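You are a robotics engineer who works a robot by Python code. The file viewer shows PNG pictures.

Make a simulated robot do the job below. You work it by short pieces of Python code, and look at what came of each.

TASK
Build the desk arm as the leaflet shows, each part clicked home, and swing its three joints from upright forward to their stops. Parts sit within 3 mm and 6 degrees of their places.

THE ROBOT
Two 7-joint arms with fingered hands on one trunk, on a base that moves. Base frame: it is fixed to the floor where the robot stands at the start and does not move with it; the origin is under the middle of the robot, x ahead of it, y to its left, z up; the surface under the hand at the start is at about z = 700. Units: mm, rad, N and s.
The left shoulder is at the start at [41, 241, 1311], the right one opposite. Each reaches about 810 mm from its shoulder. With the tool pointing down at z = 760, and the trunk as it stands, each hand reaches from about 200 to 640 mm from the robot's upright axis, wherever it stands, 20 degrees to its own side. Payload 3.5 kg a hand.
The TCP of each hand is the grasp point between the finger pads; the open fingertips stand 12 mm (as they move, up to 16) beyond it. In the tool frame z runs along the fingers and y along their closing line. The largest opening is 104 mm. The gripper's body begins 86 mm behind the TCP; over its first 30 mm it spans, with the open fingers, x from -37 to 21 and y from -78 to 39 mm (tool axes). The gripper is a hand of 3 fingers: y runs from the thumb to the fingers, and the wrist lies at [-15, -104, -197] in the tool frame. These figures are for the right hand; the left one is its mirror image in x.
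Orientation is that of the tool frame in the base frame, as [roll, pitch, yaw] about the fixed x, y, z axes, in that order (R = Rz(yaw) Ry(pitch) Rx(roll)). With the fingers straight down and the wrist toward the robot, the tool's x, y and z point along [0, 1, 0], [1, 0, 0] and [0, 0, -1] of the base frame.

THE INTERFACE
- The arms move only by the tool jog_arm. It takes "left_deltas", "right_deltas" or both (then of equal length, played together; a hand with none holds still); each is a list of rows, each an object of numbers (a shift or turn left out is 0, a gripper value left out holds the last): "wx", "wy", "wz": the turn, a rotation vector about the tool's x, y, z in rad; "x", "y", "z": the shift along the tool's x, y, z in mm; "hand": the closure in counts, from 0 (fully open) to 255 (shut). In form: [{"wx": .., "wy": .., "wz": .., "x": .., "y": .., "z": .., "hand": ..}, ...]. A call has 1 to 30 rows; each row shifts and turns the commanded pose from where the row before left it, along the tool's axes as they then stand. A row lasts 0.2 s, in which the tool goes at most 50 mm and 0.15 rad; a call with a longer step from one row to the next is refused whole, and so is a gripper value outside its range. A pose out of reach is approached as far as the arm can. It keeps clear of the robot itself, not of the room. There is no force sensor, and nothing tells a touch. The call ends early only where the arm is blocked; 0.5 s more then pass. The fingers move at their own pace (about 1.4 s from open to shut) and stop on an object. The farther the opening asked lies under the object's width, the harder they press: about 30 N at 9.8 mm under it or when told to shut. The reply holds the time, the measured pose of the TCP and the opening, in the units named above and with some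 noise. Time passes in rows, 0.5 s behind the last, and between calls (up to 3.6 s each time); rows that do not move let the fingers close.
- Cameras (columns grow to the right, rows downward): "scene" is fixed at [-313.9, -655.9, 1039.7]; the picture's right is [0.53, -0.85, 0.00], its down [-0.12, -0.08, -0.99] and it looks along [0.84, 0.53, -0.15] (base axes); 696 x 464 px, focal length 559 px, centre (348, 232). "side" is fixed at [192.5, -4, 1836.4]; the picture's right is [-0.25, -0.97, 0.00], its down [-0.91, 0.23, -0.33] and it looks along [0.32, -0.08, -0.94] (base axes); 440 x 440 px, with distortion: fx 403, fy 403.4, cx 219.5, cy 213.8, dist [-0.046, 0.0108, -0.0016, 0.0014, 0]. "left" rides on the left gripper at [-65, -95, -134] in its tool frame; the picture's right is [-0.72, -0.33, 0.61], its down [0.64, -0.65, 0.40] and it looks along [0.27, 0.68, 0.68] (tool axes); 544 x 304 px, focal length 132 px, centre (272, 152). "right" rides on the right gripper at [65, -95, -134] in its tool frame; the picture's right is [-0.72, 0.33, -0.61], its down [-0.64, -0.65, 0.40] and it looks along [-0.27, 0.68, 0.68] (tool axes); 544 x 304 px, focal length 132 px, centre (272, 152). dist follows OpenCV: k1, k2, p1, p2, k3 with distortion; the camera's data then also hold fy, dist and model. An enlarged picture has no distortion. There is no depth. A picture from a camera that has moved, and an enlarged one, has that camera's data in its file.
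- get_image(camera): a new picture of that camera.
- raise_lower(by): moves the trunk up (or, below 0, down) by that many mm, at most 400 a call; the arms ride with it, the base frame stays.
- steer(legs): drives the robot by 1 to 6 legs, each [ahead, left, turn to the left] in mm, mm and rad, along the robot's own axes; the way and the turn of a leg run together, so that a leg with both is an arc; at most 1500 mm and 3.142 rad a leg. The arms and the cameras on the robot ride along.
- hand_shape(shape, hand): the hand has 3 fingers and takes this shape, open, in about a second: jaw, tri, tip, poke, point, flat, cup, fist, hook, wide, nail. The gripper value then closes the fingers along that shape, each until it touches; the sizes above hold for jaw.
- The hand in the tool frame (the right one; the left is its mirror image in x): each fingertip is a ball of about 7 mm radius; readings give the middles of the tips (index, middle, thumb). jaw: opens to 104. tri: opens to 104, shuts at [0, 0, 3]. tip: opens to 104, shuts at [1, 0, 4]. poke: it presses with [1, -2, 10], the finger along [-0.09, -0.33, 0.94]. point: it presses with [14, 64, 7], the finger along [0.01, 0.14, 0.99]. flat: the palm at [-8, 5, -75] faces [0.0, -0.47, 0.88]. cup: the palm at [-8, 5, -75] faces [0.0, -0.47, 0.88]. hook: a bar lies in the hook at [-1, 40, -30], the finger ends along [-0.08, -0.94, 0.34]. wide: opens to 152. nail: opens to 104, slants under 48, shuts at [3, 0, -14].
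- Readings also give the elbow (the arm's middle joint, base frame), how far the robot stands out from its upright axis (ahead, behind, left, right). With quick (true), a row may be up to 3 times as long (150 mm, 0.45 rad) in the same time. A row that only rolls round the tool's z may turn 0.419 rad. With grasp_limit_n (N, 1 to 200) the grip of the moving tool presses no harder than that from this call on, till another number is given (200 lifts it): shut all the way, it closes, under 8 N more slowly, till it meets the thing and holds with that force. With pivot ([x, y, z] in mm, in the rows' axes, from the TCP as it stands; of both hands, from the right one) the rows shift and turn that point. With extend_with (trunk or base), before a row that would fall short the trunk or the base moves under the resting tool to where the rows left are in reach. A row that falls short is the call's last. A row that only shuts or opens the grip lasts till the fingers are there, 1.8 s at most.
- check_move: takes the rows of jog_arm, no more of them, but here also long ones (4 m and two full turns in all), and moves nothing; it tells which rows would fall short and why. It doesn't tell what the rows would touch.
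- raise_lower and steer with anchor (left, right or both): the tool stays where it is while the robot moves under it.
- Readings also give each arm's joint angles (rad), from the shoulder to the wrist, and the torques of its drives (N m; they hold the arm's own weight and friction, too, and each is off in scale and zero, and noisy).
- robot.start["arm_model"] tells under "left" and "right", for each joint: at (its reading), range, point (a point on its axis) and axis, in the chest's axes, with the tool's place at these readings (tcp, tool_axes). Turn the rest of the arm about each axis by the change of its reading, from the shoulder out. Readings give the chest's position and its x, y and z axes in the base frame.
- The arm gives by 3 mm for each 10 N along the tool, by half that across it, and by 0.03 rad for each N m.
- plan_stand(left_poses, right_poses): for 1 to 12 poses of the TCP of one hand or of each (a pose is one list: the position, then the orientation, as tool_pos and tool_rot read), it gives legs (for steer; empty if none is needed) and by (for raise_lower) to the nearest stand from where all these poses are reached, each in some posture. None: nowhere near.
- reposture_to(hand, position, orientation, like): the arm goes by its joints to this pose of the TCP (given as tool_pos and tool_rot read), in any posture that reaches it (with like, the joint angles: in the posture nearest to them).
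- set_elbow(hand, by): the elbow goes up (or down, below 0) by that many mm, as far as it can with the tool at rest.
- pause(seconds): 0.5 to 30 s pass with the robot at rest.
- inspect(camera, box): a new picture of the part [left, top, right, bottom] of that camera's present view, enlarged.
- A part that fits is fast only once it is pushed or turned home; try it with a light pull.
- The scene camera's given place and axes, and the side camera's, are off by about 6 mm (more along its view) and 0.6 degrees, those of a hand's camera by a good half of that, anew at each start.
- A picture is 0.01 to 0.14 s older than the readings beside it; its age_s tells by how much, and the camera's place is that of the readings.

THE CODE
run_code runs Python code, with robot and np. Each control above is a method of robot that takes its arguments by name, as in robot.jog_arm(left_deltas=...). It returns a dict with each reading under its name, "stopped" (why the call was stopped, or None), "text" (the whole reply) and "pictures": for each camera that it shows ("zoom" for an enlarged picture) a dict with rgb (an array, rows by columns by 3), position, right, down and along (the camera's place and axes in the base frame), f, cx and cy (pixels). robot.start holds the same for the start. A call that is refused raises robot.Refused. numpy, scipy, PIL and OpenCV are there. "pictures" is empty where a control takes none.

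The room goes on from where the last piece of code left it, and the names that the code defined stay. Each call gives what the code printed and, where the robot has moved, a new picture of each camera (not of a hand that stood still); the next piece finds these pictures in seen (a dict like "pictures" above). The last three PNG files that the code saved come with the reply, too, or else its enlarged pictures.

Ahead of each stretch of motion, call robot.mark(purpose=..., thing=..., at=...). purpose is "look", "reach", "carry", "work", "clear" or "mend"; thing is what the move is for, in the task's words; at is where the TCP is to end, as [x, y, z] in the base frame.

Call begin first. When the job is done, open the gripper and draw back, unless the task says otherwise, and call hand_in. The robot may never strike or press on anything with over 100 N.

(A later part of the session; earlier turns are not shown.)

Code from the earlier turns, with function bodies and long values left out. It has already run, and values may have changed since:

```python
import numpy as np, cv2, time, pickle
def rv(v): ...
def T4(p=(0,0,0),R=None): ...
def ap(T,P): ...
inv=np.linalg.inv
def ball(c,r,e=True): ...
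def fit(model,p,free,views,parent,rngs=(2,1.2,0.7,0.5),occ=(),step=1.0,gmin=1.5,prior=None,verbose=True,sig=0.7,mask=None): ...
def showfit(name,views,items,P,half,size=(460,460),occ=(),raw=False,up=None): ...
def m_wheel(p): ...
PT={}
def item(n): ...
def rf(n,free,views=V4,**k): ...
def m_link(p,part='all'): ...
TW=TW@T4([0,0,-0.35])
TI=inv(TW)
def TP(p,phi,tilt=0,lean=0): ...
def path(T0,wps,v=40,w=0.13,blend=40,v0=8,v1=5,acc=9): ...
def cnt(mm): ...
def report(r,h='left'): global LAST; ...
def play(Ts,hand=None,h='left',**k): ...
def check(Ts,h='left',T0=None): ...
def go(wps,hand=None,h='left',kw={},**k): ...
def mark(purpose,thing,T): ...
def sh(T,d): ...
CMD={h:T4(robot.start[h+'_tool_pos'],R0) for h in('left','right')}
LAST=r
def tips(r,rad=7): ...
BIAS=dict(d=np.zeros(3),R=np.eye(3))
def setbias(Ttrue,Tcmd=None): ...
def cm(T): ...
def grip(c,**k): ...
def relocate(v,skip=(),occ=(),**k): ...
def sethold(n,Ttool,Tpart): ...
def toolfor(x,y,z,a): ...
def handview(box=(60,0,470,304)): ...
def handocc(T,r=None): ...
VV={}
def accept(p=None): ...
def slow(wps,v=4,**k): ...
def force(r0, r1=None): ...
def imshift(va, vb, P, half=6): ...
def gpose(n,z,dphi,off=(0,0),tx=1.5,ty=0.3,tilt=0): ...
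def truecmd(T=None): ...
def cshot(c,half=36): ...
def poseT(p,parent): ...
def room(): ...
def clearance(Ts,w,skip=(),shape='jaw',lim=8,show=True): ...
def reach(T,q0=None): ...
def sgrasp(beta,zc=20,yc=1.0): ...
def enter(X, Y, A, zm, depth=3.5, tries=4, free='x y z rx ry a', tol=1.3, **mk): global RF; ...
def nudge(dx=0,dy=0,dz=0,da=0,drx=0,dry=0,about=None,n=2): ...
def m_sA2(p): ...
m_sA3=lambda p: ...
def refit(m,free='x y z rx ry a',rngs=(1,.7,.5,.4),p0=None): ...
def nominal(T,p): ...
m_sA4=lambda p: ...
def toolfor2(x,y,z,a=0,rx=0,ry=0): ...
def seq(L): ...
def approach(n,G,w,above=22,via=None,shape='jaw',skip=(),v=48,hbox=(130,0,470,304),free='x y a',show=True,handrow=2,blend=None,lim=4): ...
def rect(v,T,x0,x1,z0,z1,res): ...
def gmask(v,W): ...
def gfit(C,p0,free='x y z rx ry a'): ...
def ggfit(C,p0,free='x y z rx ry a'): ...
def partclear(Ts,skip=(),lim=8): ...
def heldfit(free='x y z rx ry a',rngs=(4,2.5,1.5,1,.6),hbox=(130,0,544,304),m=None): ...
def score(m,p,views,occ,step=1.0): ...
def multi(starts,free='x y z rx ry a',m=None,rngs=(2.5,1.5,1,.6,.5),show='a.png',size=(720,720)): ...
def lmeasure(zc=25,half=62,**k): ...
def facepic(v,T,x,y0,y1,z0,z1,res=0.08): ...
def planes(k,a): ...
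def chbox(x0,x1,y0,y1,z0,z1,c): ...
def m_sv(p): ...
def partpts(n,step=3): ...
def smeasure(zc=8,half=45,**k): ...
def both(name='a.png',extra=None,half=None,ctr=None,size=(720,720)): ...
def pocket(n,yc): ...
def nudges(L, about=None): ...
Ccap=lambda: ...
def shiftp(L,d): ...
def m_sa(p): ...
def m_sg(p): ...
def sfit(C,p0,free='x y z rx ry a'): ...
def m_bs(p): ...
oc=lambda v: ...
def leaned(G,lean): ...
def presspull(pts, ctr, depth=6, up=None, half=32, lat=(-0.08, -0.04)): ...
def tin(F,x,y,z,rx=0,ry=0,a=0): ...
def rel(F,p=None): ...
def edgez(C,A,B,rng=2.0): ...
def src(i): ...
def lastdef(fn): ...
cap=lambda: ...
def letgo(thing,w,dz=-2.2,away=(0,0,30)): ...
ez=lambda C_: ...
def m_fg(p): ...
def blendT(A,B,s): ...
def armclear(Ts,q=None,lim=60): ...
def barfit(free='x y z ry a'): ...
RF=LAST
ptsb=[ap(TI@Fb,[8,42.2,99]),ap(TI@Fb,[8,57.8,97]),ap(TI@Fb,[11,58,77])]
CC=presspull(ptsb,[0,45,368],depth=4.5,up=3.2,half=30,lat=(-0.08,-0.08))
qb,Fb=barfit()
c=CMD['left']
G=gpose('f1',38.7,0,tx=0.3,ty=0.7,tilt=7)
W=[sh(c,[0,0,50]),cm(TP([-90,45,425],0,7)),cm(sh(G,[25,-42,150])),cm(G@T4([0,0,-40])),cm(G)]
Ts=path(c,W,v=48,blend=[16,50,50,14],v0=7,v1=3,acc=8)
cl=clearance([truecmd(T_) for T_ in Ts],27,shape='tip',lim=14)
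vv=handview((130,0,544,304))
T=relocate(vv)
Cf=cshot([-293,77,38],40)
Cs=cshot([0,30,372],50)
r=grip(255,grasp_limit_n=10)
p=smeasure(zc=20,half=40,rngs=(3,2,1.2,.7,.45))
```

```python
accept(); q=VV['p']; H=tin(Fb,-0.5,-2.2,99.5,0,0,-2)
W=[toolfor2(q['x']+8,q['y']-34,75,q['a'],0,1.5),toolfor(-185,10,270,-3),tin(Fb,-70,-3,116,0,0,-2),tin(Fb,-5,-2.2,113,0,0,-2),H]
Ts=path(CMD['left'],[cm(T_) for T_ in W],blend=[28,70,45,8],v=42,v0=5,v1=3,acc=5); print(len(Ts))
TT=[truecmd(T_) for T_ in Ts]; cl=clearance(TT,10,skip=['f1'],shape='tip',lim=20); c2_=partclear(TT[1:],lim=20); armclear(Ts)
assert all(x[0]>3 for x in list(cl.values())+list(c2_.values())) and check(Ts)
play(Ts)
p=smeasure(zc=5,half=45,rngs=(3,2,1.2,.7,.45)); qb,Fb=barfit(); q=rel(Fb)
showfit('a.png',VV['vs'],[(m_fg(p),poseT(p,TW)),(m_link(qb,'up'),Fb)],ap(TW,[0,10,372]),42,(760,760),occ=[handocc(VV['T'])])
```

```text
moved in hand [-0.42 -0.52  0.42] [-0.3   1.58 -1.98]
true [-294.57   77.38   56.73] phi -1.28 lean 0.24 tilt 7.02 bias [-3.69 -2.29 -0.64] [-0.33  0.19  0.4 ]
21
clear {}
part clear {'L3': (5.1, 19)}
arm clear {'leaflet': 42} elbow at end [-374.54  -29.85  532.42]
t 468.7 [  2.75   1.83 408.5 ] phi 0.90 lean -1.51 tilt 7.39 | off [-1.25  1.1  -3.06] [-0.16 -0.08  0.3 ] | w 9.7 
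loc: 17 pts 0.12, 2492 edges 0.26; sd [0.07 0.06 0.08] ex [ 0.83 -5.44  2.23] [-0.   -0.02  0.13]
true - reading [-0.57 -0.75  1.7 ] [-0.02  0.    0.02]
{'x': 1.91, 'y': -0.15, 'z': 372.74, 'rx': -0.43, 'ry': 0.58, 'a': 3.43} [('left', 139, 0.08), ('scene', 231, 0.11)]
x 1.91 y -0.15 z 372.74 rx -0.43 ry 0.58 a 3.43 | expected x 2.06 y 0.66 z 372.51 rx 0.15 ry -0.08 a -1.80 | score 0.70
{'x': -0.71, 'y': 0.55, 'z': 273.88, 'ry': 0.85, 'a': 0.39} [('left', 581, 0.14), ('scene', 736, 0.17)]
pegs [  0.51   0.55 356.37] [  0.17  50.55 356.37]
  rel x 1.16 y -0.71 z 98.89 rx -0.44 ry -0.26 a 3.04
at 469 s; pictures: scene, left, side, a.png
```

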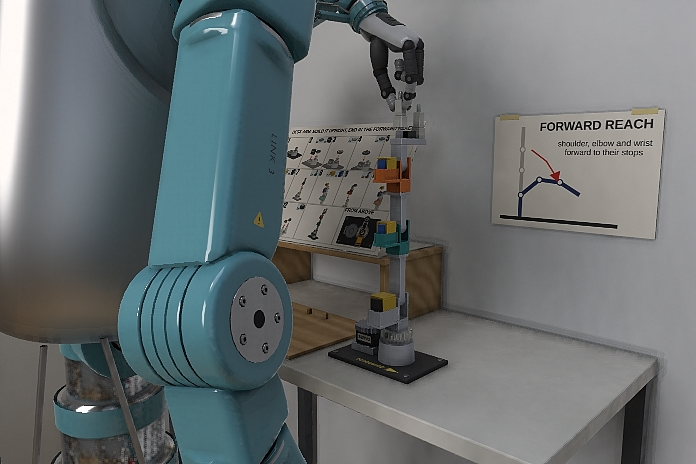

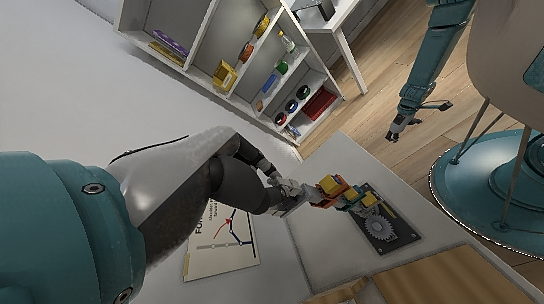

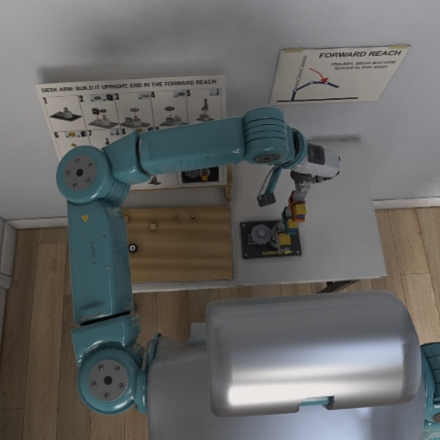

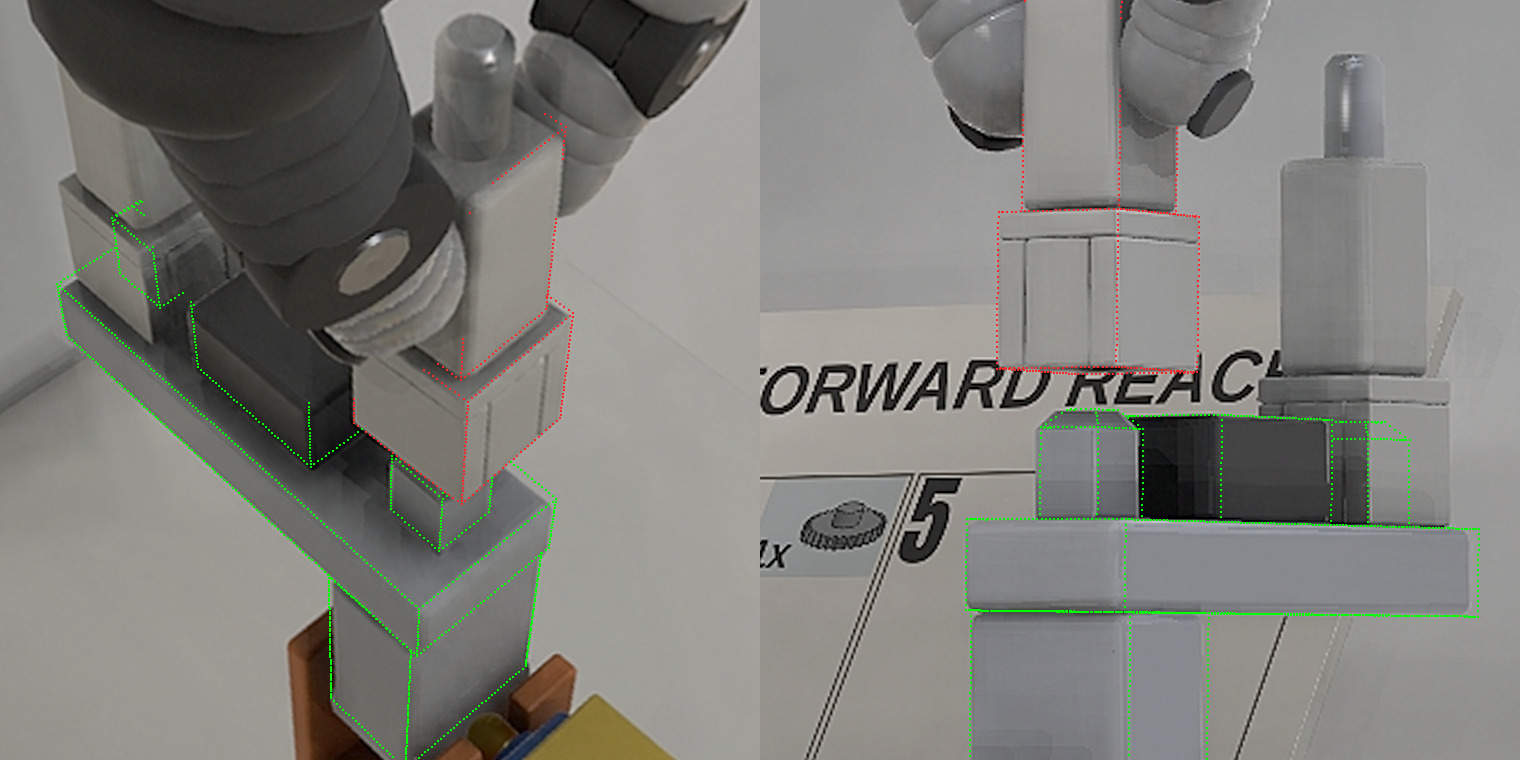

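```python
accept(); RF=LAST; YP=-0.2
slow([tin(Fb,-0.6,YP,96.2,0,0,0.8)],v=3); p=smeasure(zc=8,half=40,show=None); q=rel(Fb)
if max(abs(q['x']),abs(q['y']-YP))<1.6 and abs(q['a'])<3:
    accept(); slow([tin(Fb,-0.2,YP,94.6,0,0,0.5),tin(Fb,-0.3,YP,86.5,0,0,0.5)],v=2.5,blend=0.8); print('F',force(RF)); p=smeasure(zc=10,half=40); q=rel(Fb)
showfit('a.png',VV['vs'],[(m_fg(p),poseT(p,TW)),(m_link(qb,'up'),Fb)],ap(TW,[0,5,372]),36,(760,760),occ=[handocc(VV['T'])])
```

```text
moved in hand [-0.13 -0.82  0.23] [-0.57  0.67  5.23]
true [  2.18   1.08 410.2 ] phi 0.92 lean -1.51 tilt 7.37 bias [-1.82  0.35 -1.36] [-0.18 -0.08  0.32]
t 469.4 [  1.21   2.97 408.  ] phi -1.24 lean -1.17 tilt 7.74 | off [-1.2   2.02 -0.9 ] [-0.22  0.01  0.42] | w 9.8 
loc: 19 pts 0.11, 2521 edges 0.25; sd [0.07 0.06 0.07] ex [-0.23 -5.04  2.35] [ 0.05 -0.12  0.13]
true - reading [-0.8  -1.79  0.25] [ 0.09  0.01 -0.05]
{'x': -0.08, 'y': 0.33, 'z': 370.58, 'rx': 0.07, 'ry': 0.7, 'a': 1.45} [('left', 143, 0.09), ('scene', 227, 0.09)]
x -0.08 y 0.33 z 370.58 rx 0.07 ry 0.70 a 1.45 | expected x -0.13 y 0.26 z 370.79 rx 0.05 ry 0.94 a 1.23 | score 0.72
  rel x -0.79 y -0.21 z 96.70 rx 0.06 ry -0.15 a 1.07
moved in hand [ 0.06  0.08 -0.21] [ 0.01 -0.24  0.22]
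true [  0.41   1.17 408.25] phi -1.29 lean -1.16 tilt 7.83 bias [-2.    0.23 -0.65] [-0.13  0.02  0.37]
t 470.6 [  3.27   2.85 397.  ] phi -2.08 lean -1.05 tilt 7.62 | off [ 0.41  1.84 -1.69] [-0.26 -0.02  0.14] | w 10.1 
F [ 0.71 -0.05  0.34]
loc: 18 pts 0.09, 2523 edges 0.25; sd [0.07 0.05 0.07] ex [ 0.36 -5.02  2.88] [-0.01 -0.04  0.12]
true - reading [-2.61 -2.05  1.95] [-0.02  0.1   0.02]
{'x': -0.09, 'y': -0.06, 'z': 361.5, 'rx': 0.0, 'ry': 0.65, 'a': 0.46} [('left', 148, 0.08), ('scene', 212, 0.08)]
x -0.09 y -0.06 z 361.50 rx 0.00 ry 0.65 a 0.46 | expected x 0.02 y -0.18 z 361.28 rx -0.15 ry 0.91 a 0.68 | score 0.73
  rel x -0.67 y -0.60 z 87.62 rx -0.00 ry -0.19 a 0.08
at 471 s; pictures: scene, left, side, a.png
```

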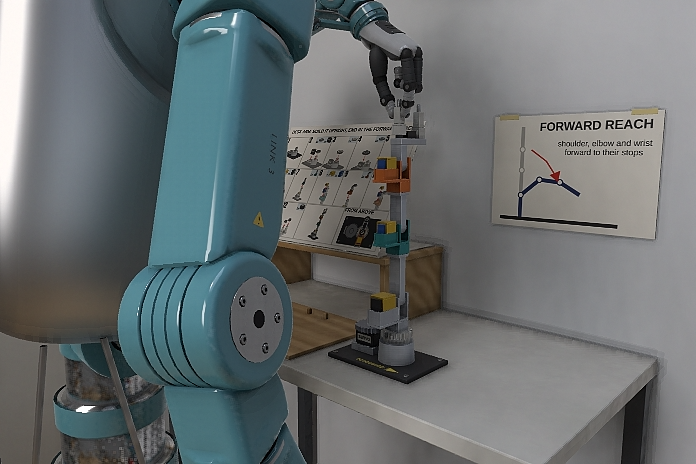

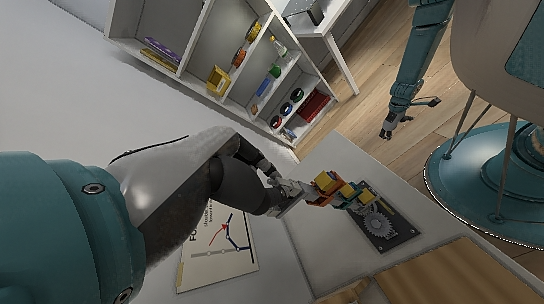

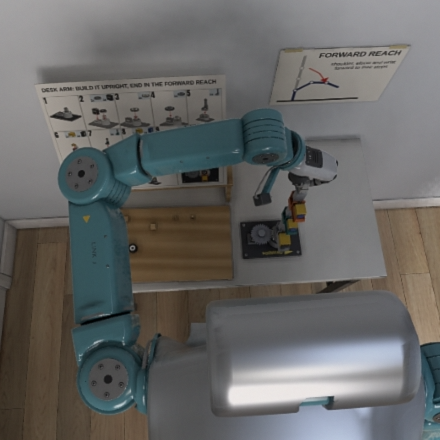

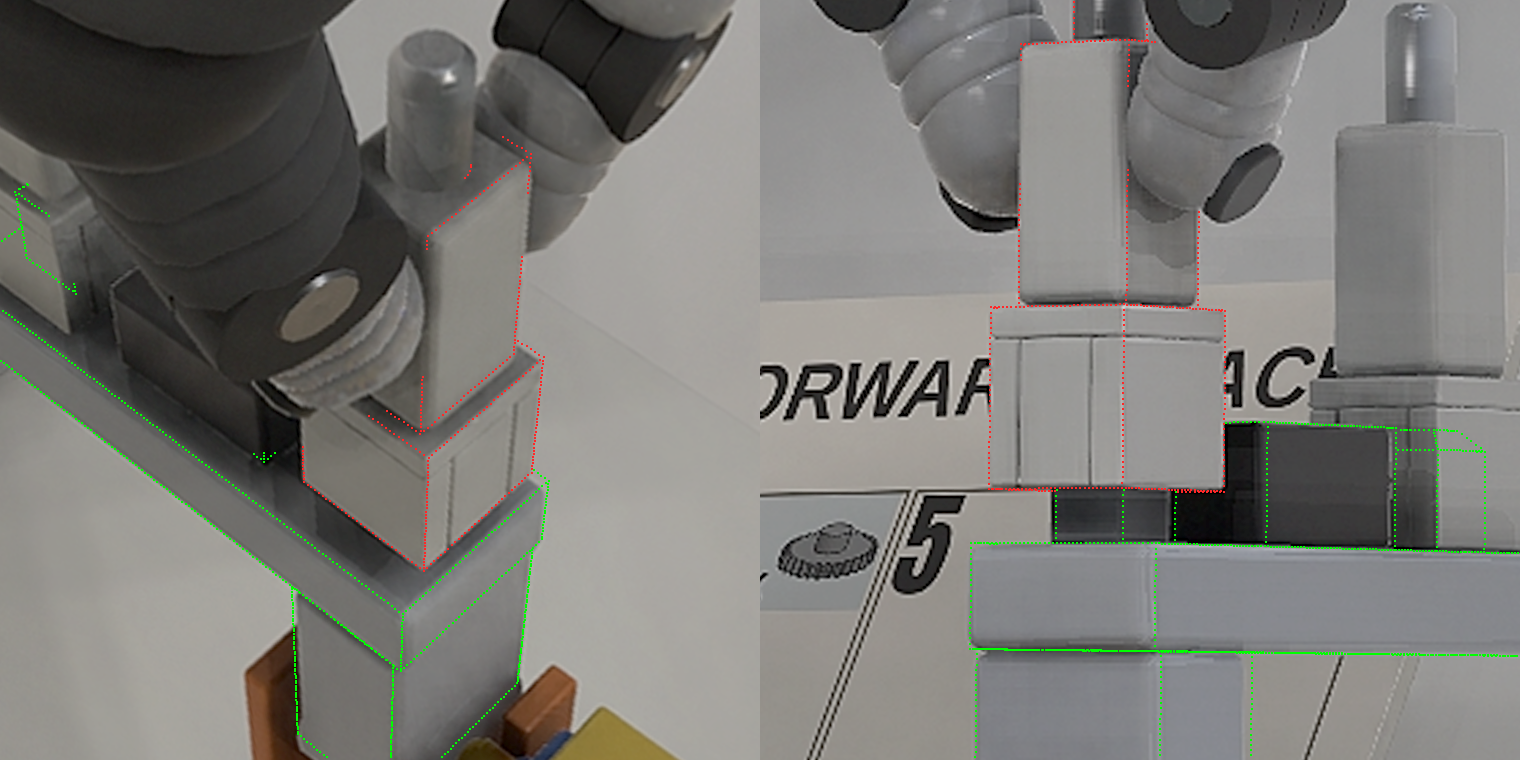

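```python
accept(); RF=LAST; mark('work','finger',tin(Fb,0,0,82.5))
slow([tin(Fb,-0.6,-0.4,82.4,0,-0.3)],v=3); print('F',force(RF)); p=smeasure(zc=10,half=40,show=None); q=rel(Fb)
ptsb=[ap(TI@Fb,[8,-7.8,99]),ap(TI@Fb,[-8,-7.8,97]),ap(TI@Fb,[11,-8,77])]
CC=presspull(ptsb,[0,0,368],depth=4.5,up=2.9,half=30,lat=(-0.12,-0.08)); print(force(RF))
p=smeasure(zc=10,half=40,show=None); qb,Fb=barfit(); q=rel(Fb); showfit('a.png',list(CC),[],ap(TW,[0,0,368]),22,(500,560))
```

```text
moved in hand [-0.11  0.13  0.22] [ 0.14 -0.26 -0.21]
true [  0.66   0.79 398.95] phi -2.06 lean -0.95 tilt 7.60 bias [-2.2  -0.21  0.26] [-0.27  0.08  0.16]
t 471.6 [  1.37   1.57 393.9 ] phi -2.08 lean -1.05 tilt 7.62 | off [-1.41  0.37  0.43] [-0.26  0.09  0.22] | w 9.1 
F [-0.18 -0.15 -2.6 ]
loc: 18 pts 0.08, 2473 edges 0.25; sd [0.07 0.06 0.07] ex [-0.   -4.2   2.28] [-0.05 -0.02  0.19]
true - reading [-0.9  -0.75  0.16] [0.05 0.07 0.01]
{'x': 0.24, 'y': 0.39, 'z': 356.66, 'rx': -0.01, 'ry': 0.17, 'a': -1.76} [('left', 136, 0.09), ('scene', 211, 0.08)]
x 0.24 y 0.39 z 356.66 rx -0.01 ry 0.17 a -1.76 | expected x -0.25 y 0.01 z 356.61 rx 0.07 ry 0.62 a 0.46 | score 0.73
  rel x -0.28 y -0.16 z 82.79 rx -0.02 ry -0.67 a -2.15
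t 472.5 [  0.41   1.29 392.9 ] phi -2.06 lean -1.28 tilt 7.79 | off [-1.83  0.44  3.93] [-0.09 -0.15  0.25] | w 8.8 
  press F [-1.97 -0.12 -5.68] [(array([-0.3 , -0.36]), 0.95), (array([-0.05, -0.06]), 0.91), (array([-0.24, -0.07]), 0.96)]
t 473.4 [  1.14   2.24 393.6 ] phi -2.00 lean -0.88 tilt 7.51 | off [-1.64  1.04 -2.77] [-0.36  0.26  0.3 ] | w 8.5 
  pull F [0.08 0.32 4.21] [(array([0.32, 0.05]), 0.94), (array([0.04, 0.02]), 0.98), (array([ 0.09, -0.08]), 0.97)]
[-0.1   0.17  1.61]
loc: 18 pts 0.09, 2471 edges 0.26; sd [0.07 0.06 0.07] ex [ 1.53 -4.52  2.83] [-0.03  0.09  0.03]
true - reading [-0.75 -1.45  0.94] [ 0.07  0.05 -0.07]
{'x': 0.16, 'y': 0.32, 'z': 356.35, 'rx': -0.12, 'ry': 0.08, 'a': -2.05} [('left', 160, 0.09), ('scene', 210, 0.08)]
x 0.16 y 0.32 z 356.35 rx -0.12 ry 0.08 a -2.05 | expected x -0.44 y -0.08 z 357.09 rx -0.02 ry 0.78 a 0.45 | score 0.73
{'x': -1.38, 'y': 0.41, 'z': 273.96, 'ry': 1.39, 'a': 0.63} [('left', 409, 0.1), ('scene', 595, 0.12)]
pegs [  0.63   0.41 356.44] [  0.08  50.41 356.45]
  rel x -0.46 y -0.09 z 82.40 rx -0.13 ry -1.31 a -2.69
at 473 s; pictures: scene, left, side, a.png
```

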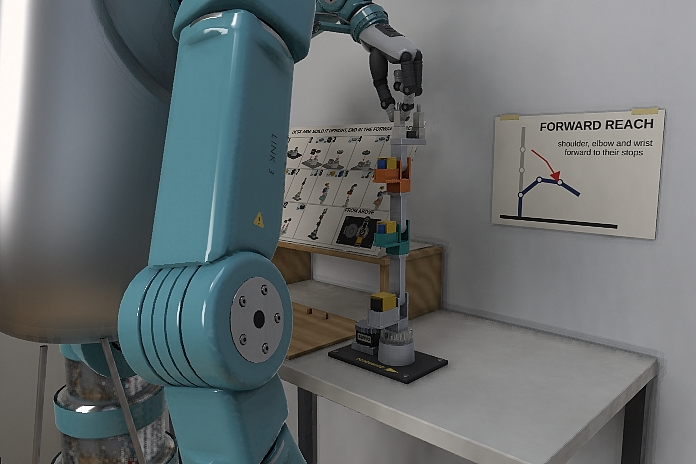

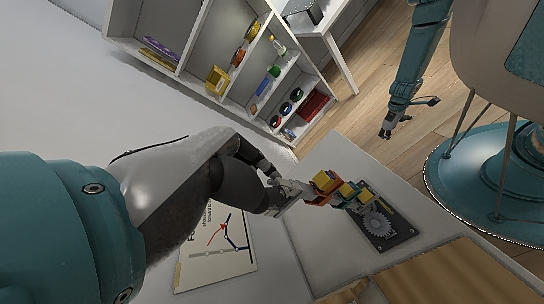

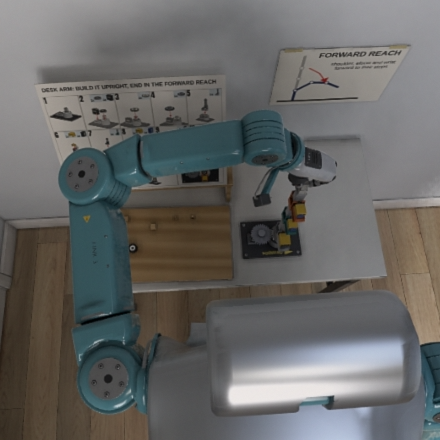

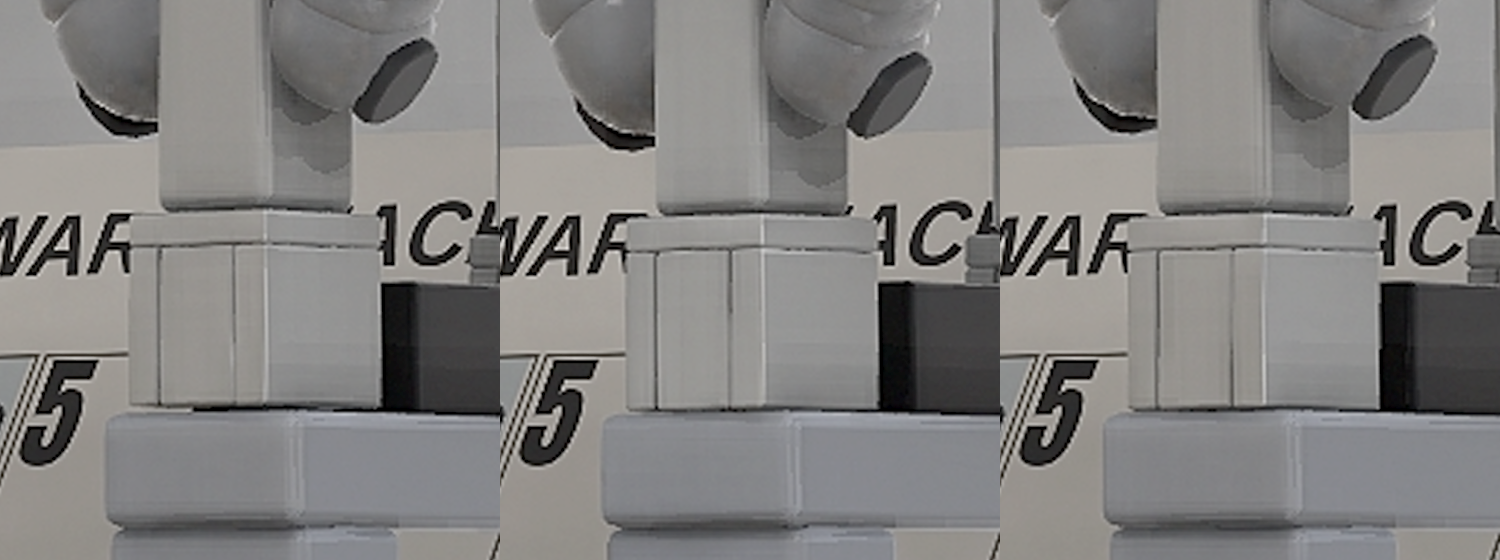

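```python
PT['f1'][1].update({k:p[k] for k in('x','y','z','a')},rx=0,ry=0,placed=True)
letgo('finger',27,dz=-1.8,away=(0,0,40)); C3=cshot([0,0,368],30); print([imshift(CC[2],C3,ap(TW,q_),4) for q_ in ptsb])
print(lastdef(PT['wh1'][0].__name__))
for n in('wh1','wh2'):
    for phi in(0,20,40):
        G=TP([PT[n][1]['x'],PT[n][1]['y'],13.6],phi); print(n,phi,reach(cm(G)))
showfit('a.png',[vv],[item('wh1')],ap(item('wh1')[1],[0,0,6]),24,(700,600),raw=True)
```

```text
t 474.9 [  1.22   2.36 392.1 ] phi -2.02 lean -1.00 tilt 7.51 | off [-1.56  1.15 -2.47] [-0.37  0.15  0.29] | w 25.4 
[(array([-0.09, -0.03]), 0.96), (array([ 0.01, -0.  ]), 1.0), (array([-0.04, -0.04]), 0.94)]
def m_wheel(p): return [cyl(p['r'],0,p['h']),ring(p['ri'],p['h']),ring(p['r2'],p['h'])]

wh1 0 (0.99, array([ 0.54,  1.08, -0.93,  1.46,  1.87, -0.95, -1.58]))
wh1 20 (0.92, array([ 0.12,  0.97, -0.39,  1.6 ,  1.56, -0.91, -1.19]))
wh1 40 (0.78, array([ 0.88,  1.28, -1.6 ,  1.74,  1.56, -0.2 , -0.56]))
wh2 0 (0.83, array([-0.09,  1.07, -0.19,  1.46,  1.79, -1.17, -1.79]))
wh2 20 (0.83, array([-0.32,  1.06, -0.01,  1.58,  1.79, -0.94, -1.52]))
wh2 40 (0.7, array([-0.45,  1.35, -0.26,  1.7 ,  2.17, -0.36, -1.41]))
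at 475 s; pictures: scene, left, side, a.png
```

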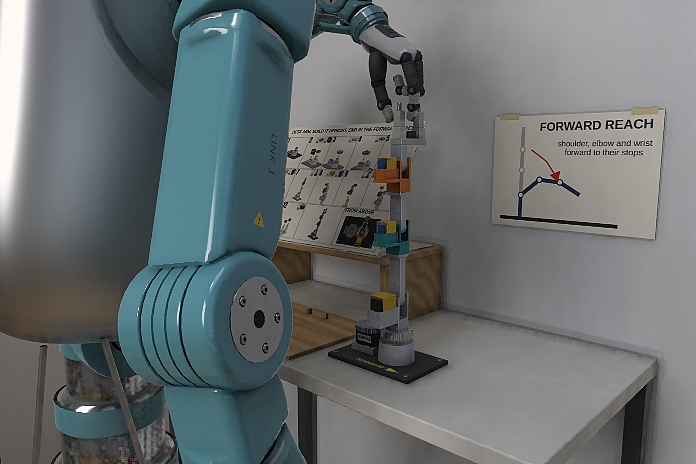

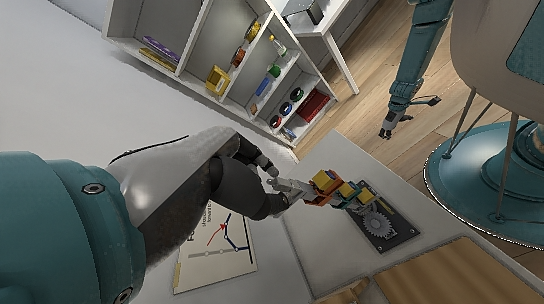

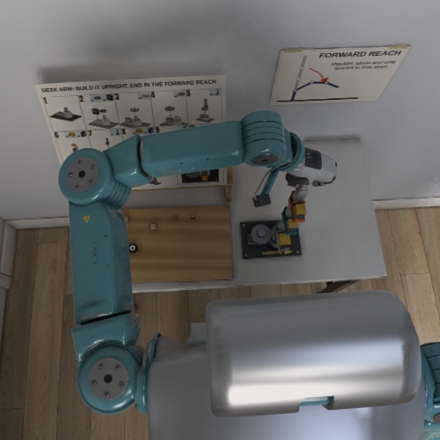

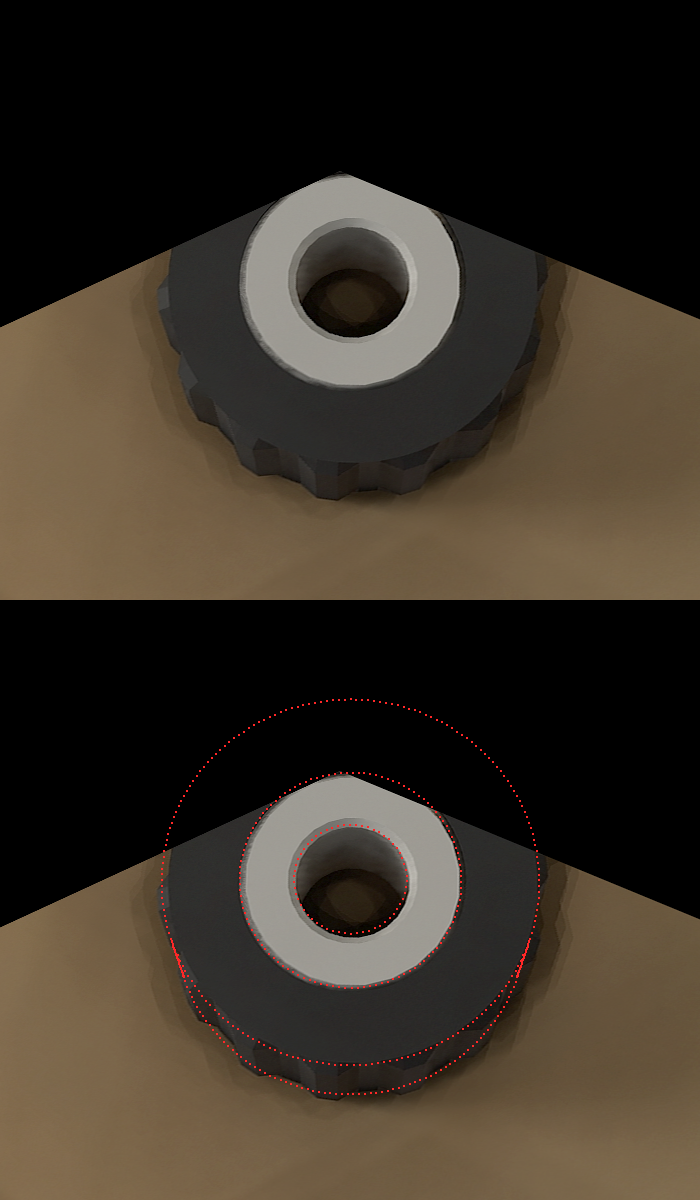

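```python
for n in('wh1','wh2'): PT[n][1].update(a=0,r=12.6,h=12,ri=3.75,r2=7.3)
c=CMD['left']; G=gpose('wh1',13.6,0,tx=1.6,ty=0.3); mark('reach','wheel',G); pre=sh(G,[0,0,28])
BIAS['d']=TW[:3,:3]@np.array([-2.2,-3.0,-0.3])
W=[sh(c,[0,-2,50]),cm(TP([-85,0,440],0,6)),cm(TP([-300,5,200],0,2)),cm(sh(pre,[8,0,40])),cm(pre)]
Ts=path(c,W,v=48,blend=[16,45,80,22],v0=7,v1=4,acc=8); print(len(Ts))
cl=clearance([truecmd(T_) for T_ in Ts],26,shape='tip',lim=20); assert all(x[0]>2.5 for x in cl.values()) and check(Ts+[cm(G)]); armclear(Ts)
play(Ts,hand={len(Ts)-6:cnt(70)})
r=robot.hand_shape(shape='jaw',hand='left'); report(r,'left'); print(r['left_fingertips'])
vv=handview((130,0,544,304)); T=relocate(vv); setbias(T); rf('wh1','x y',views=[vv],rngs=(1.2,.8,.5),step=.7)
Cs=cshot([0,25,378],52)
for n in('f1','f2'): q=fit(m_fg,PT[n][1],'x z ry',[Cs],TW,occ=[item('L3')]+([item('f1')] if n=='f2' else []),rngs=(1.6,.6,.4))
showfit('a.png',[vv],[item('wh1'),(tips(LAST),T)],ap(item('wh1')[1],[0,0,12]),40,(700,700))
showfit('b.png',[Cs],[item('f1'),item('f2')],ap(TW,[0,25,378]),45,(700,700))
```

```text
20
clear {'wh1': (19.4, [0, 23, 10], 19), 'f1': (6.0, [0, -21, 3], 0)}
arm clear {} elbow at end [-605.06 -207.2   398.24]
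t 479.4 [-418.2    -9.98   41.6 ] phi -0.05 lean -0.03 tilt 0.06 | off [-2.68 -2.36 -0.3 ] [-0.22  0.05  0.11] | w 71.7 
t 480.3 [-417.93   -9.83   41.8 ] phi -0.05 lean -0.03 tilt 0.06 | off [-2.41 -2.2  -0.1 ] [-0.22  0.05  0.11] | w 93.4 
[[-5.5, 57.9, 3.2], [11.1, 53.3, 4.4], [0.6, -59.9, 1.7]]
loc: 13 pts 0.18, 2391 edges 0.25; sd [0.09 0.06 0.05] ex [ 1.48 -4.98  2.8 ] [ 0.04 -0.    0.03]
true - reading [-0.73 -0.84  0.65] [ 0.04 -0.06 -0.04]
true [-418.65  -10.67   42.45] phi -0.09 lean -0.09 tilt 0.10 bias [-3.13 -3.04  0.55] [-0.18 -0.01  0.07]
wh1 {'x': -418.01, 'y': -9.05} [('left', 283, 0.14)]
{'x': 0.21, 'z': 356.31, 'ry': 0.0} [('scene', 253, 0.07)]
{'x': -0.46, 'z': 356.35, 'ry': 0.38} [('scene', 209, 0.07)]
at 481 s; pictures: scene, left, side, a.png, b.png
```

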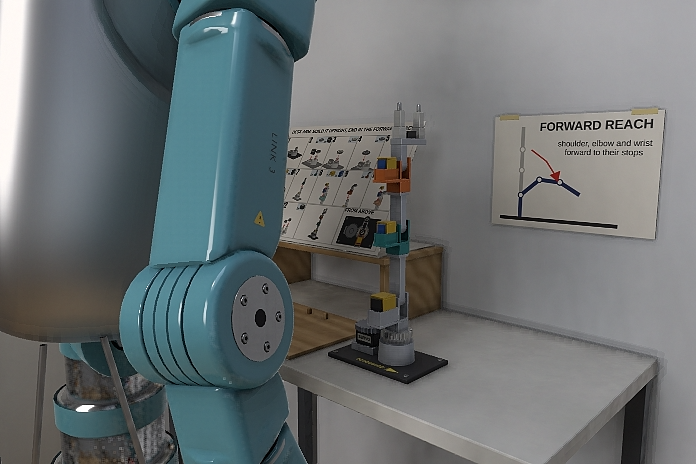

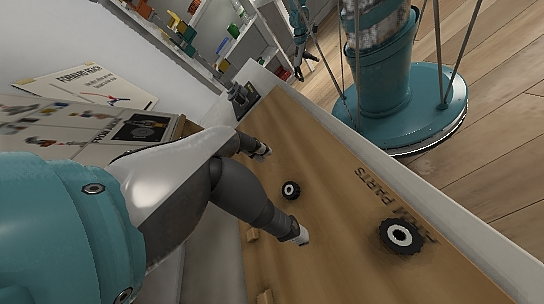

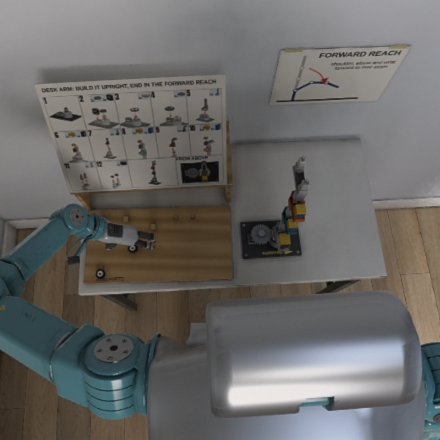

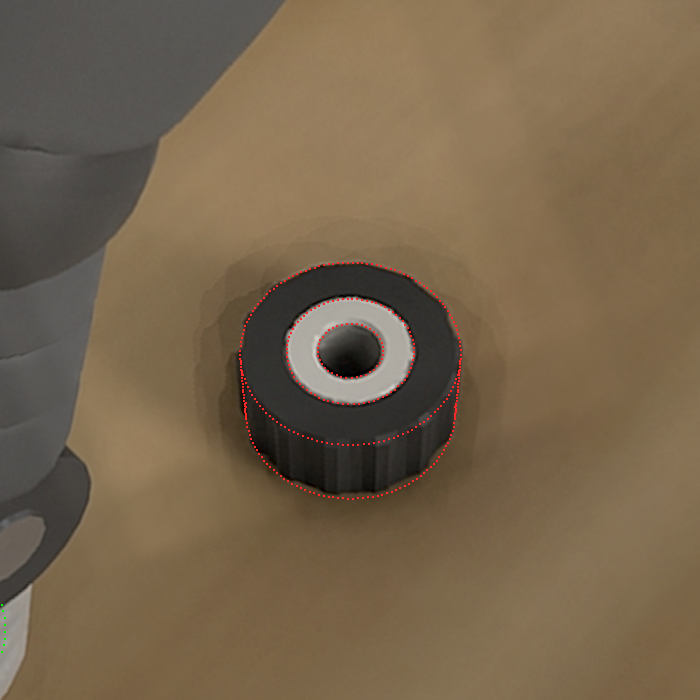

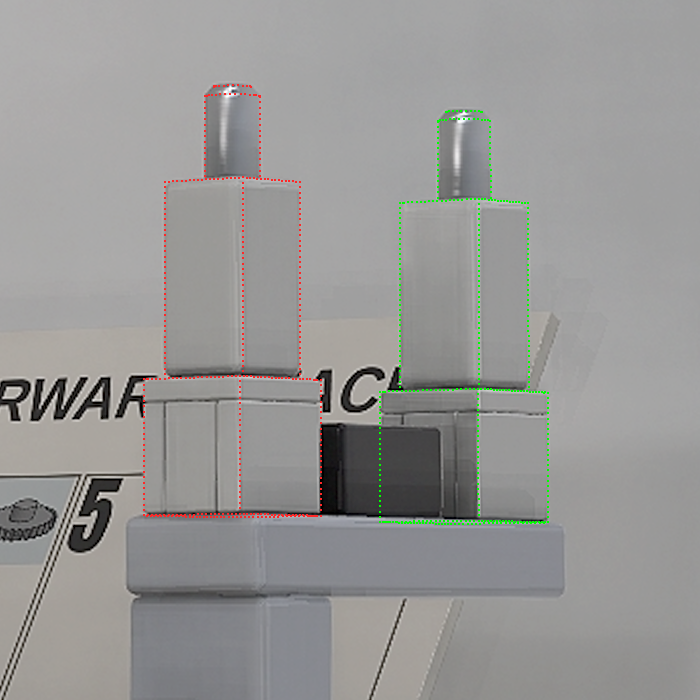

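```python
G=gpose('wh1',14.2,0,tx=2.2,ty=-0.8); c=CMD['left']; g=cm(G)
Ts=[blendT(c,g,s/28) for s in(2.5,7,13,19,24,27,28)]; assert check(Ts)
r=play(Ts,hand={0:cnt(38)}); print(r['left_fingertips'])
vv=handview((130,0,544,304)); T=relocate(vv); setbias(T); rf('wh1','x y',views=[vv],rngs=(1.2,.8,.5),step=.7); print(ap(inv(item('wh1')[1])@T,np.array(LAST['left_fingertips'])))
showfit('a.png',[vv],[item('wh1'),(tips(LAST),T)],ap(item('wh1')[1],[0,0,10]),36,(760,760))
```

```text
t 482.5 [-417.4    -9.93   12.1 ] phi 0.01 lean 0.32 tilt -0.23 | off [-1.72 -1.73 -1.55] [-0.41  0.31  0.08] | w 38.0 
[[-6.2, 25.2, 3.4], [10.5, 24.8, 3.3], [0.6, -26.3, 3.0]]
loc: 9 pts 0.23, 2135 edges 0.27; sd [0.1  0.07 0.06] ex [ 2.2  -5.02  2.77] [ 0.09 -0.08  0.01]
true - reading [-1.48 -1.53  1.55] [-0.03 -0.04 -0.04]
true [-418.88  -11.46   13.65] phi -0.03 lean 0.28 tilt -0.25 bias [-3.21 -3.25 -0.01] [-0.43  0.27  0.04]
wh1 {'x': -417.97, 'y': -9.11} [('left', 296, 0.15)]
[[ 24.27  -8.58  10.15]
 [ 23.88   8.12  10.18]
 [-27.22  -1.75  10.77]]
at 482 s; pictures: scene, left, side, a.png
```

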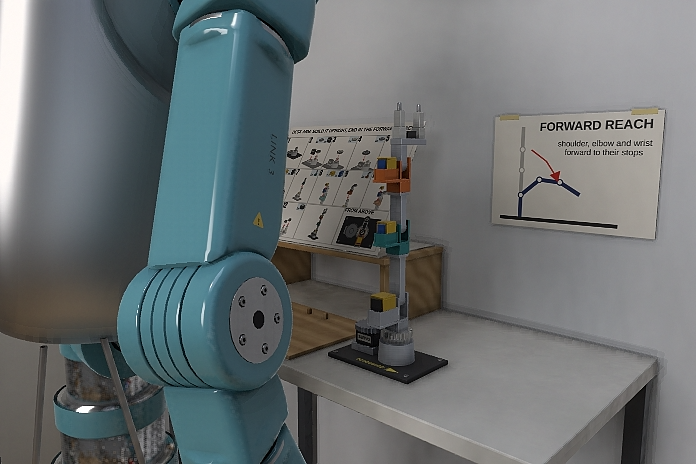

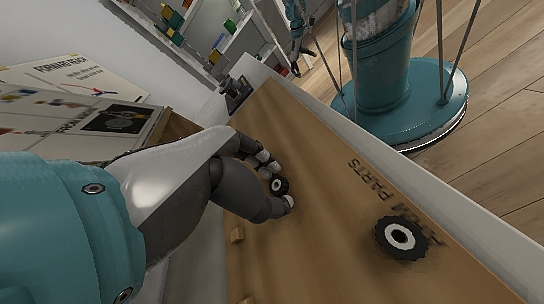

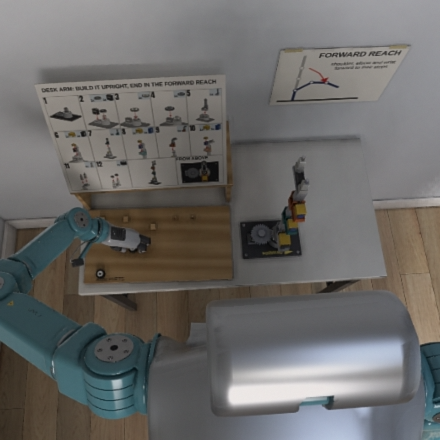

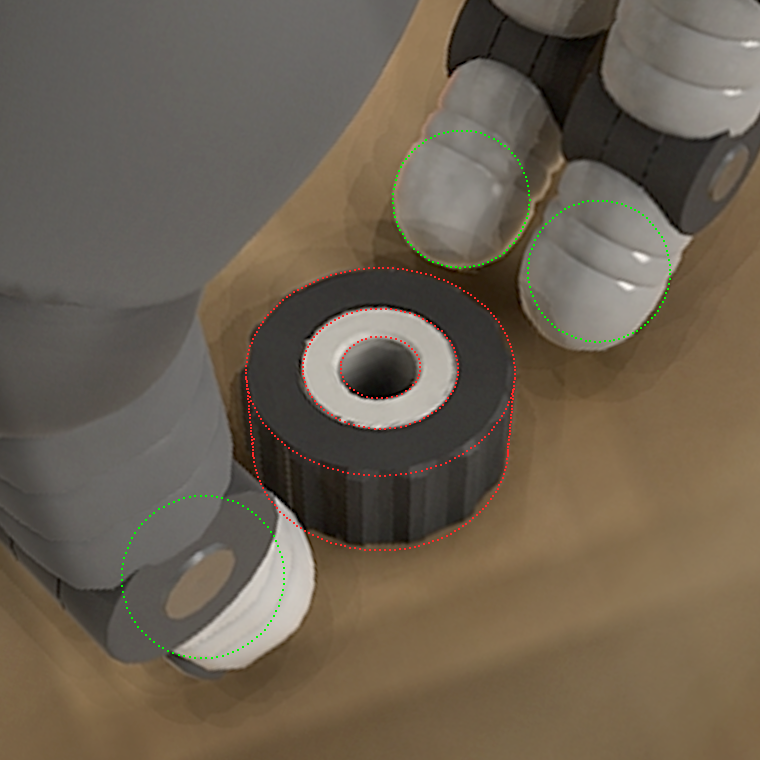

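```python
c=sh(CMD['left'],[0,0,-0.8]); r=play([c,c],hand={1:255},grasp_limit_n=8); print(r['left_fingertips']); sethold('wh1',truecmd(),item('wh1')[1])
v,T,p=heldfit(free='x y z rx ry',rngs=(2,1.2,.8,.5)); print(ap(inv(poseT(p,TW))@T,np.array(LAST['left_fingertips'])))
showfit('a.png',[v],[(m_wheel(p),poseT(p,TW)),(tips(LAST),T)],ap(poseT(p,TW),[0,0,10]),32,(700,700))
```

```text
t 484.0 [-418.38   -8.49   11.8 ] phi 0.01 lean 0.32 tilt -0.17 | off [-2.71 -0.28 -1.05] [-0.35  0.31  0.08] | w 18.9 
[[-5.7, 14.0, 3.9], [10.9, 15.5, 4.1], [0.3, -19.8, 3.3]]
in tool [ 2.41  0.97 12.83]
loc: 9 pts 0.27, 2104 edges 0.27; sd [0.12 0.08 0.07] ex [ 1.28 -4.92  3.73] [ 0.06 -0.    0.02]
true - reading [ 0.21 -3.68  1.94] [-0.06 -0.04 -0.03]
{'x': -434.36, 'y': -18.54, 'z': 26.87, 'rx': 6.05, 'ry': 1.06} [('left', 89, 0.21)]
 expected x -417.26 y -9.81 z 0.90 rx 0.02 ry 0.00 a 0.00
[[ 30.48  -1.13 -16.49]
 [ 32.01  15.35 -18.48]
 [ -3.32   4.91 -17.  ]]
at 484 s; pictures: scene, left, side, a.png
```

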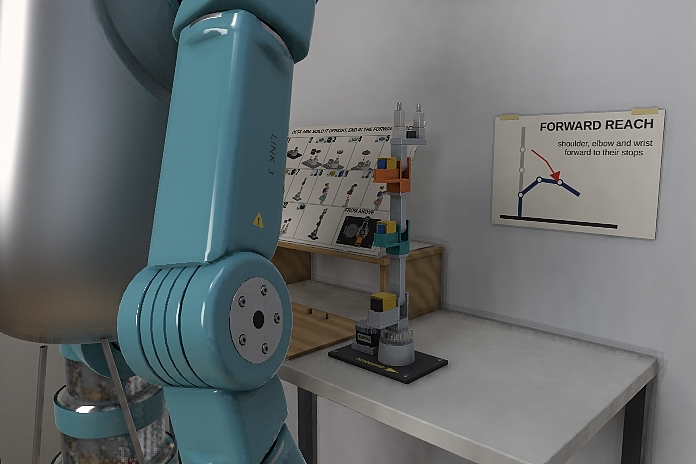

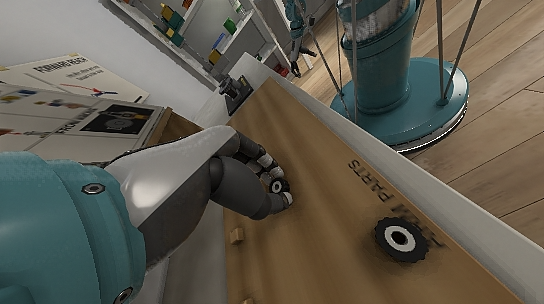

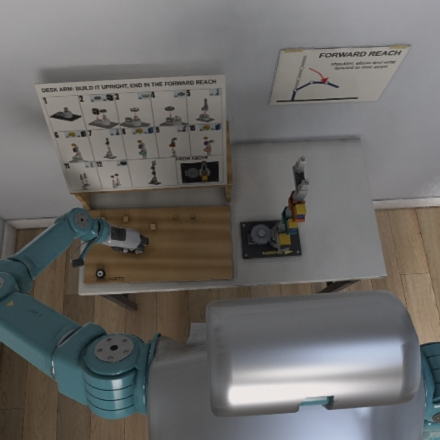

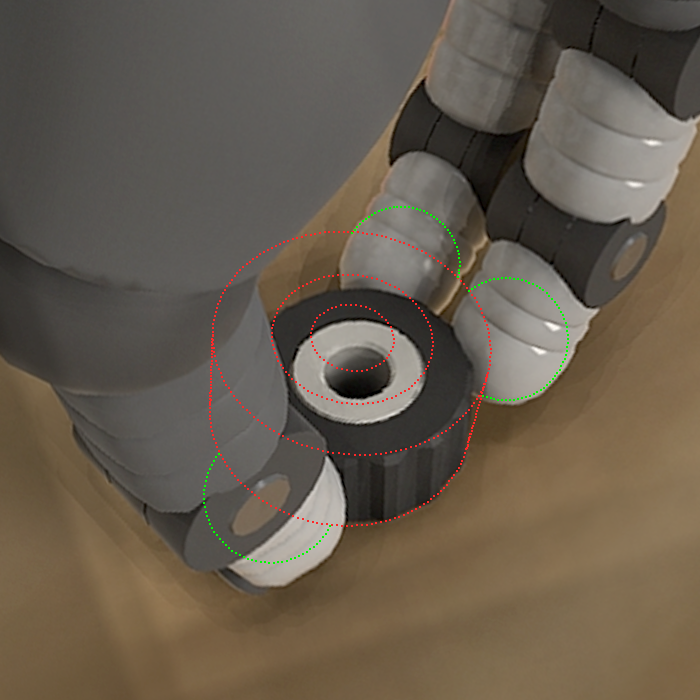

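```python
VV['p']=dict(PT['wh1'][1],rx=0,ry=0); VV.update(c=np.array([-419,-9,8.]),half=28,m=m_wheel)
p=multi([dict(x=dx,y=dy) for dx in(0,-2,-3.5) for dy in(0,-1.5)],free='x y',rngs=(1.5,1,.6,.4),show=None)
p=multi([{}],free='x y rx ry',rngs=(.8,.5,.4)); print(ap(inv(poseT(p,TW))@T,np.array(LAST['left_fingertips'])))
```

```text
0.60 x -420.04 y -9.05 z 0.00 rx 0.00 ry 0.00 a 0.00
0.26 x -418.03 y -9.80 z 0.00 rx 0.00 ry 0.00 a 0.00
0.60 x -420.04 y -9.05 z 0.00 rx 0.00 ry 0.00 a 0.00
0.61 x -420.05 y -9.05 z 0.00 rx 0.00 ry 0.00 a 0.00
0.60 x -420.04 y -9.04 z 0.00 rx 0.00 ry 0.00 a 0.00
0.60 x -420.05 y -9.05 z 0.00 rx 0.00 ry 0.00 a 0.00
0.64 x -419.38 y -8.65 z 0.00 rx 1.64 ry -2.51 a 0.00
[[ 15.61  -8.97   9.38]
 [ 17.09   7.61   8.57]
 [-18.13  -2.91  11.43]]
at 484 s; pictures: a.png
```

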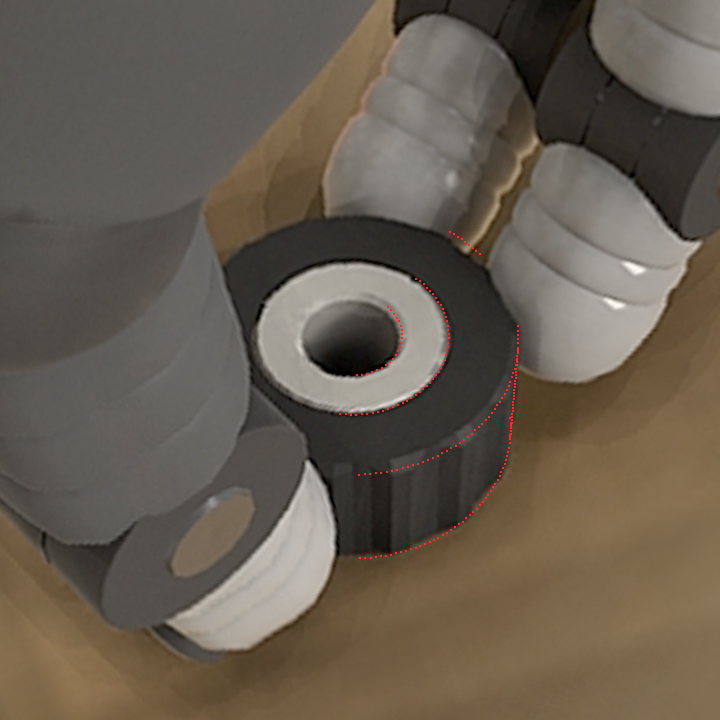

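```python
handocc0=handocc
def handocc(T,r=None):
    r=r or LAST; ft=np.array(r['left_fingertips']); L=[]
    for i,c in enumerate(ft):
        if i<2: pts=[(c,7.2),(c+[0,7,-12],8.5),(c+[0,12,-25],9.5),(c+[0,14,-40],10.5)]
        else: pts=[(c,9),(c+[0,-8,-6],10),(c+[0,-10,-20],10),(c*[1,.7,1]+[1,-15,-35],11.5),(c*[1,.5,1]+[2,-18,-52],15)]
        L+=[ball(a,b,False) for a,b in pts]
    L+=[ball([4,-28,-78],24,False),ball([5,10,-90],28,False)]
    return (L,T)
p=multi([{}],free='x y rx ry',rngs=(.8,.5,.4),show=None); accept()
mark('carry','wheel',toolfor(0,50,398.3,0))
go([sh(CMD['left'],[0,0,16])],v=8,v0=4,v1=6,acc=4); print(LAST['left_fingertips'])
v,T,p=heldfit(free='x y rx ry',rngs=(1.5,1,.6,.4)); VV.update(c=ap(TI,ap(poseT(p,TW),[0,0,8])))
p=multi([{},dict(x=1),dict(x=-1),dict(y=1),dict(y=-1)],free='x y z rx ry',rngs=(1,.6,.4)); print(ap(inv(poseT(p,TW))@T,np.array(LAST['left_fingertips'])))
```

```text
0.71 x -420.21 y -9.10 z 0.00 rx 0.12 ry 0.65 a 0.00
moved in hand [-2.95  0.71 -0.9 ] [ 0.09  0.64 -0.01]
true [-418.17  -12.17   13.74] phi -0.03 lean 0.28 tilt -0.23 bias [-2.5  -3.96  0.89] [-0.41  0.27  0.05]
t 485.1 [-418.14   -9.77   28.5 ] phi 0.01 lean 0.32 tilt -0.17 | off [-2.47 -1.56 -0.35] [-0.35  0.31  0.08] | w 17.7 
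[[-5.7, 14.0, 3.9], [11.6, 14.9, 4.9], [-0.8, -18.7, 2.9]]
loc: 10 pts 0.20, 2245 edges 0.26; sd [0.1  0.07 0.06] ex [ 0.51 -5.37  2.76] [-0.03 -0.02  0.07]
true - reading [-0.53 -2.02  0.33] [-0.07 -0.03 -0.06]
{'x': -419.95, 'y': -9.45, 'rx': -2.89, 'ry': 1.62} [('left', 139, 0.1)]
 expected x -420.72 y -8.72 z 15.09 rx 0.11 ry 0.66 a -0.02
0.76 x -416.80 y -7.76 z 11.31 rx -4.65 ry -2.12 a -0.02
0.76 x -416.71 y -7.72 z 11.19 rx -4.68 ry -2.17 a -0.02
0.76 x -416.75 y -7.75 z 11.22 rx -4.74 ry -2.07 a -0.02
0.76 x -416.81 y -7.78 z 11.33 rx -4.72 ry -2.08 a -0.02
0.72 x -421.58 y -10.46 z 17.09 rx -3.04 ry 3.15 a -0.02
[[ 12.52 -10.84  12.37]
 [ 13.41   6.48  12.69]
 [-20.1   -6.08  15.1 ]]
at 485 s; pictures: scene, left, side, a.png
```

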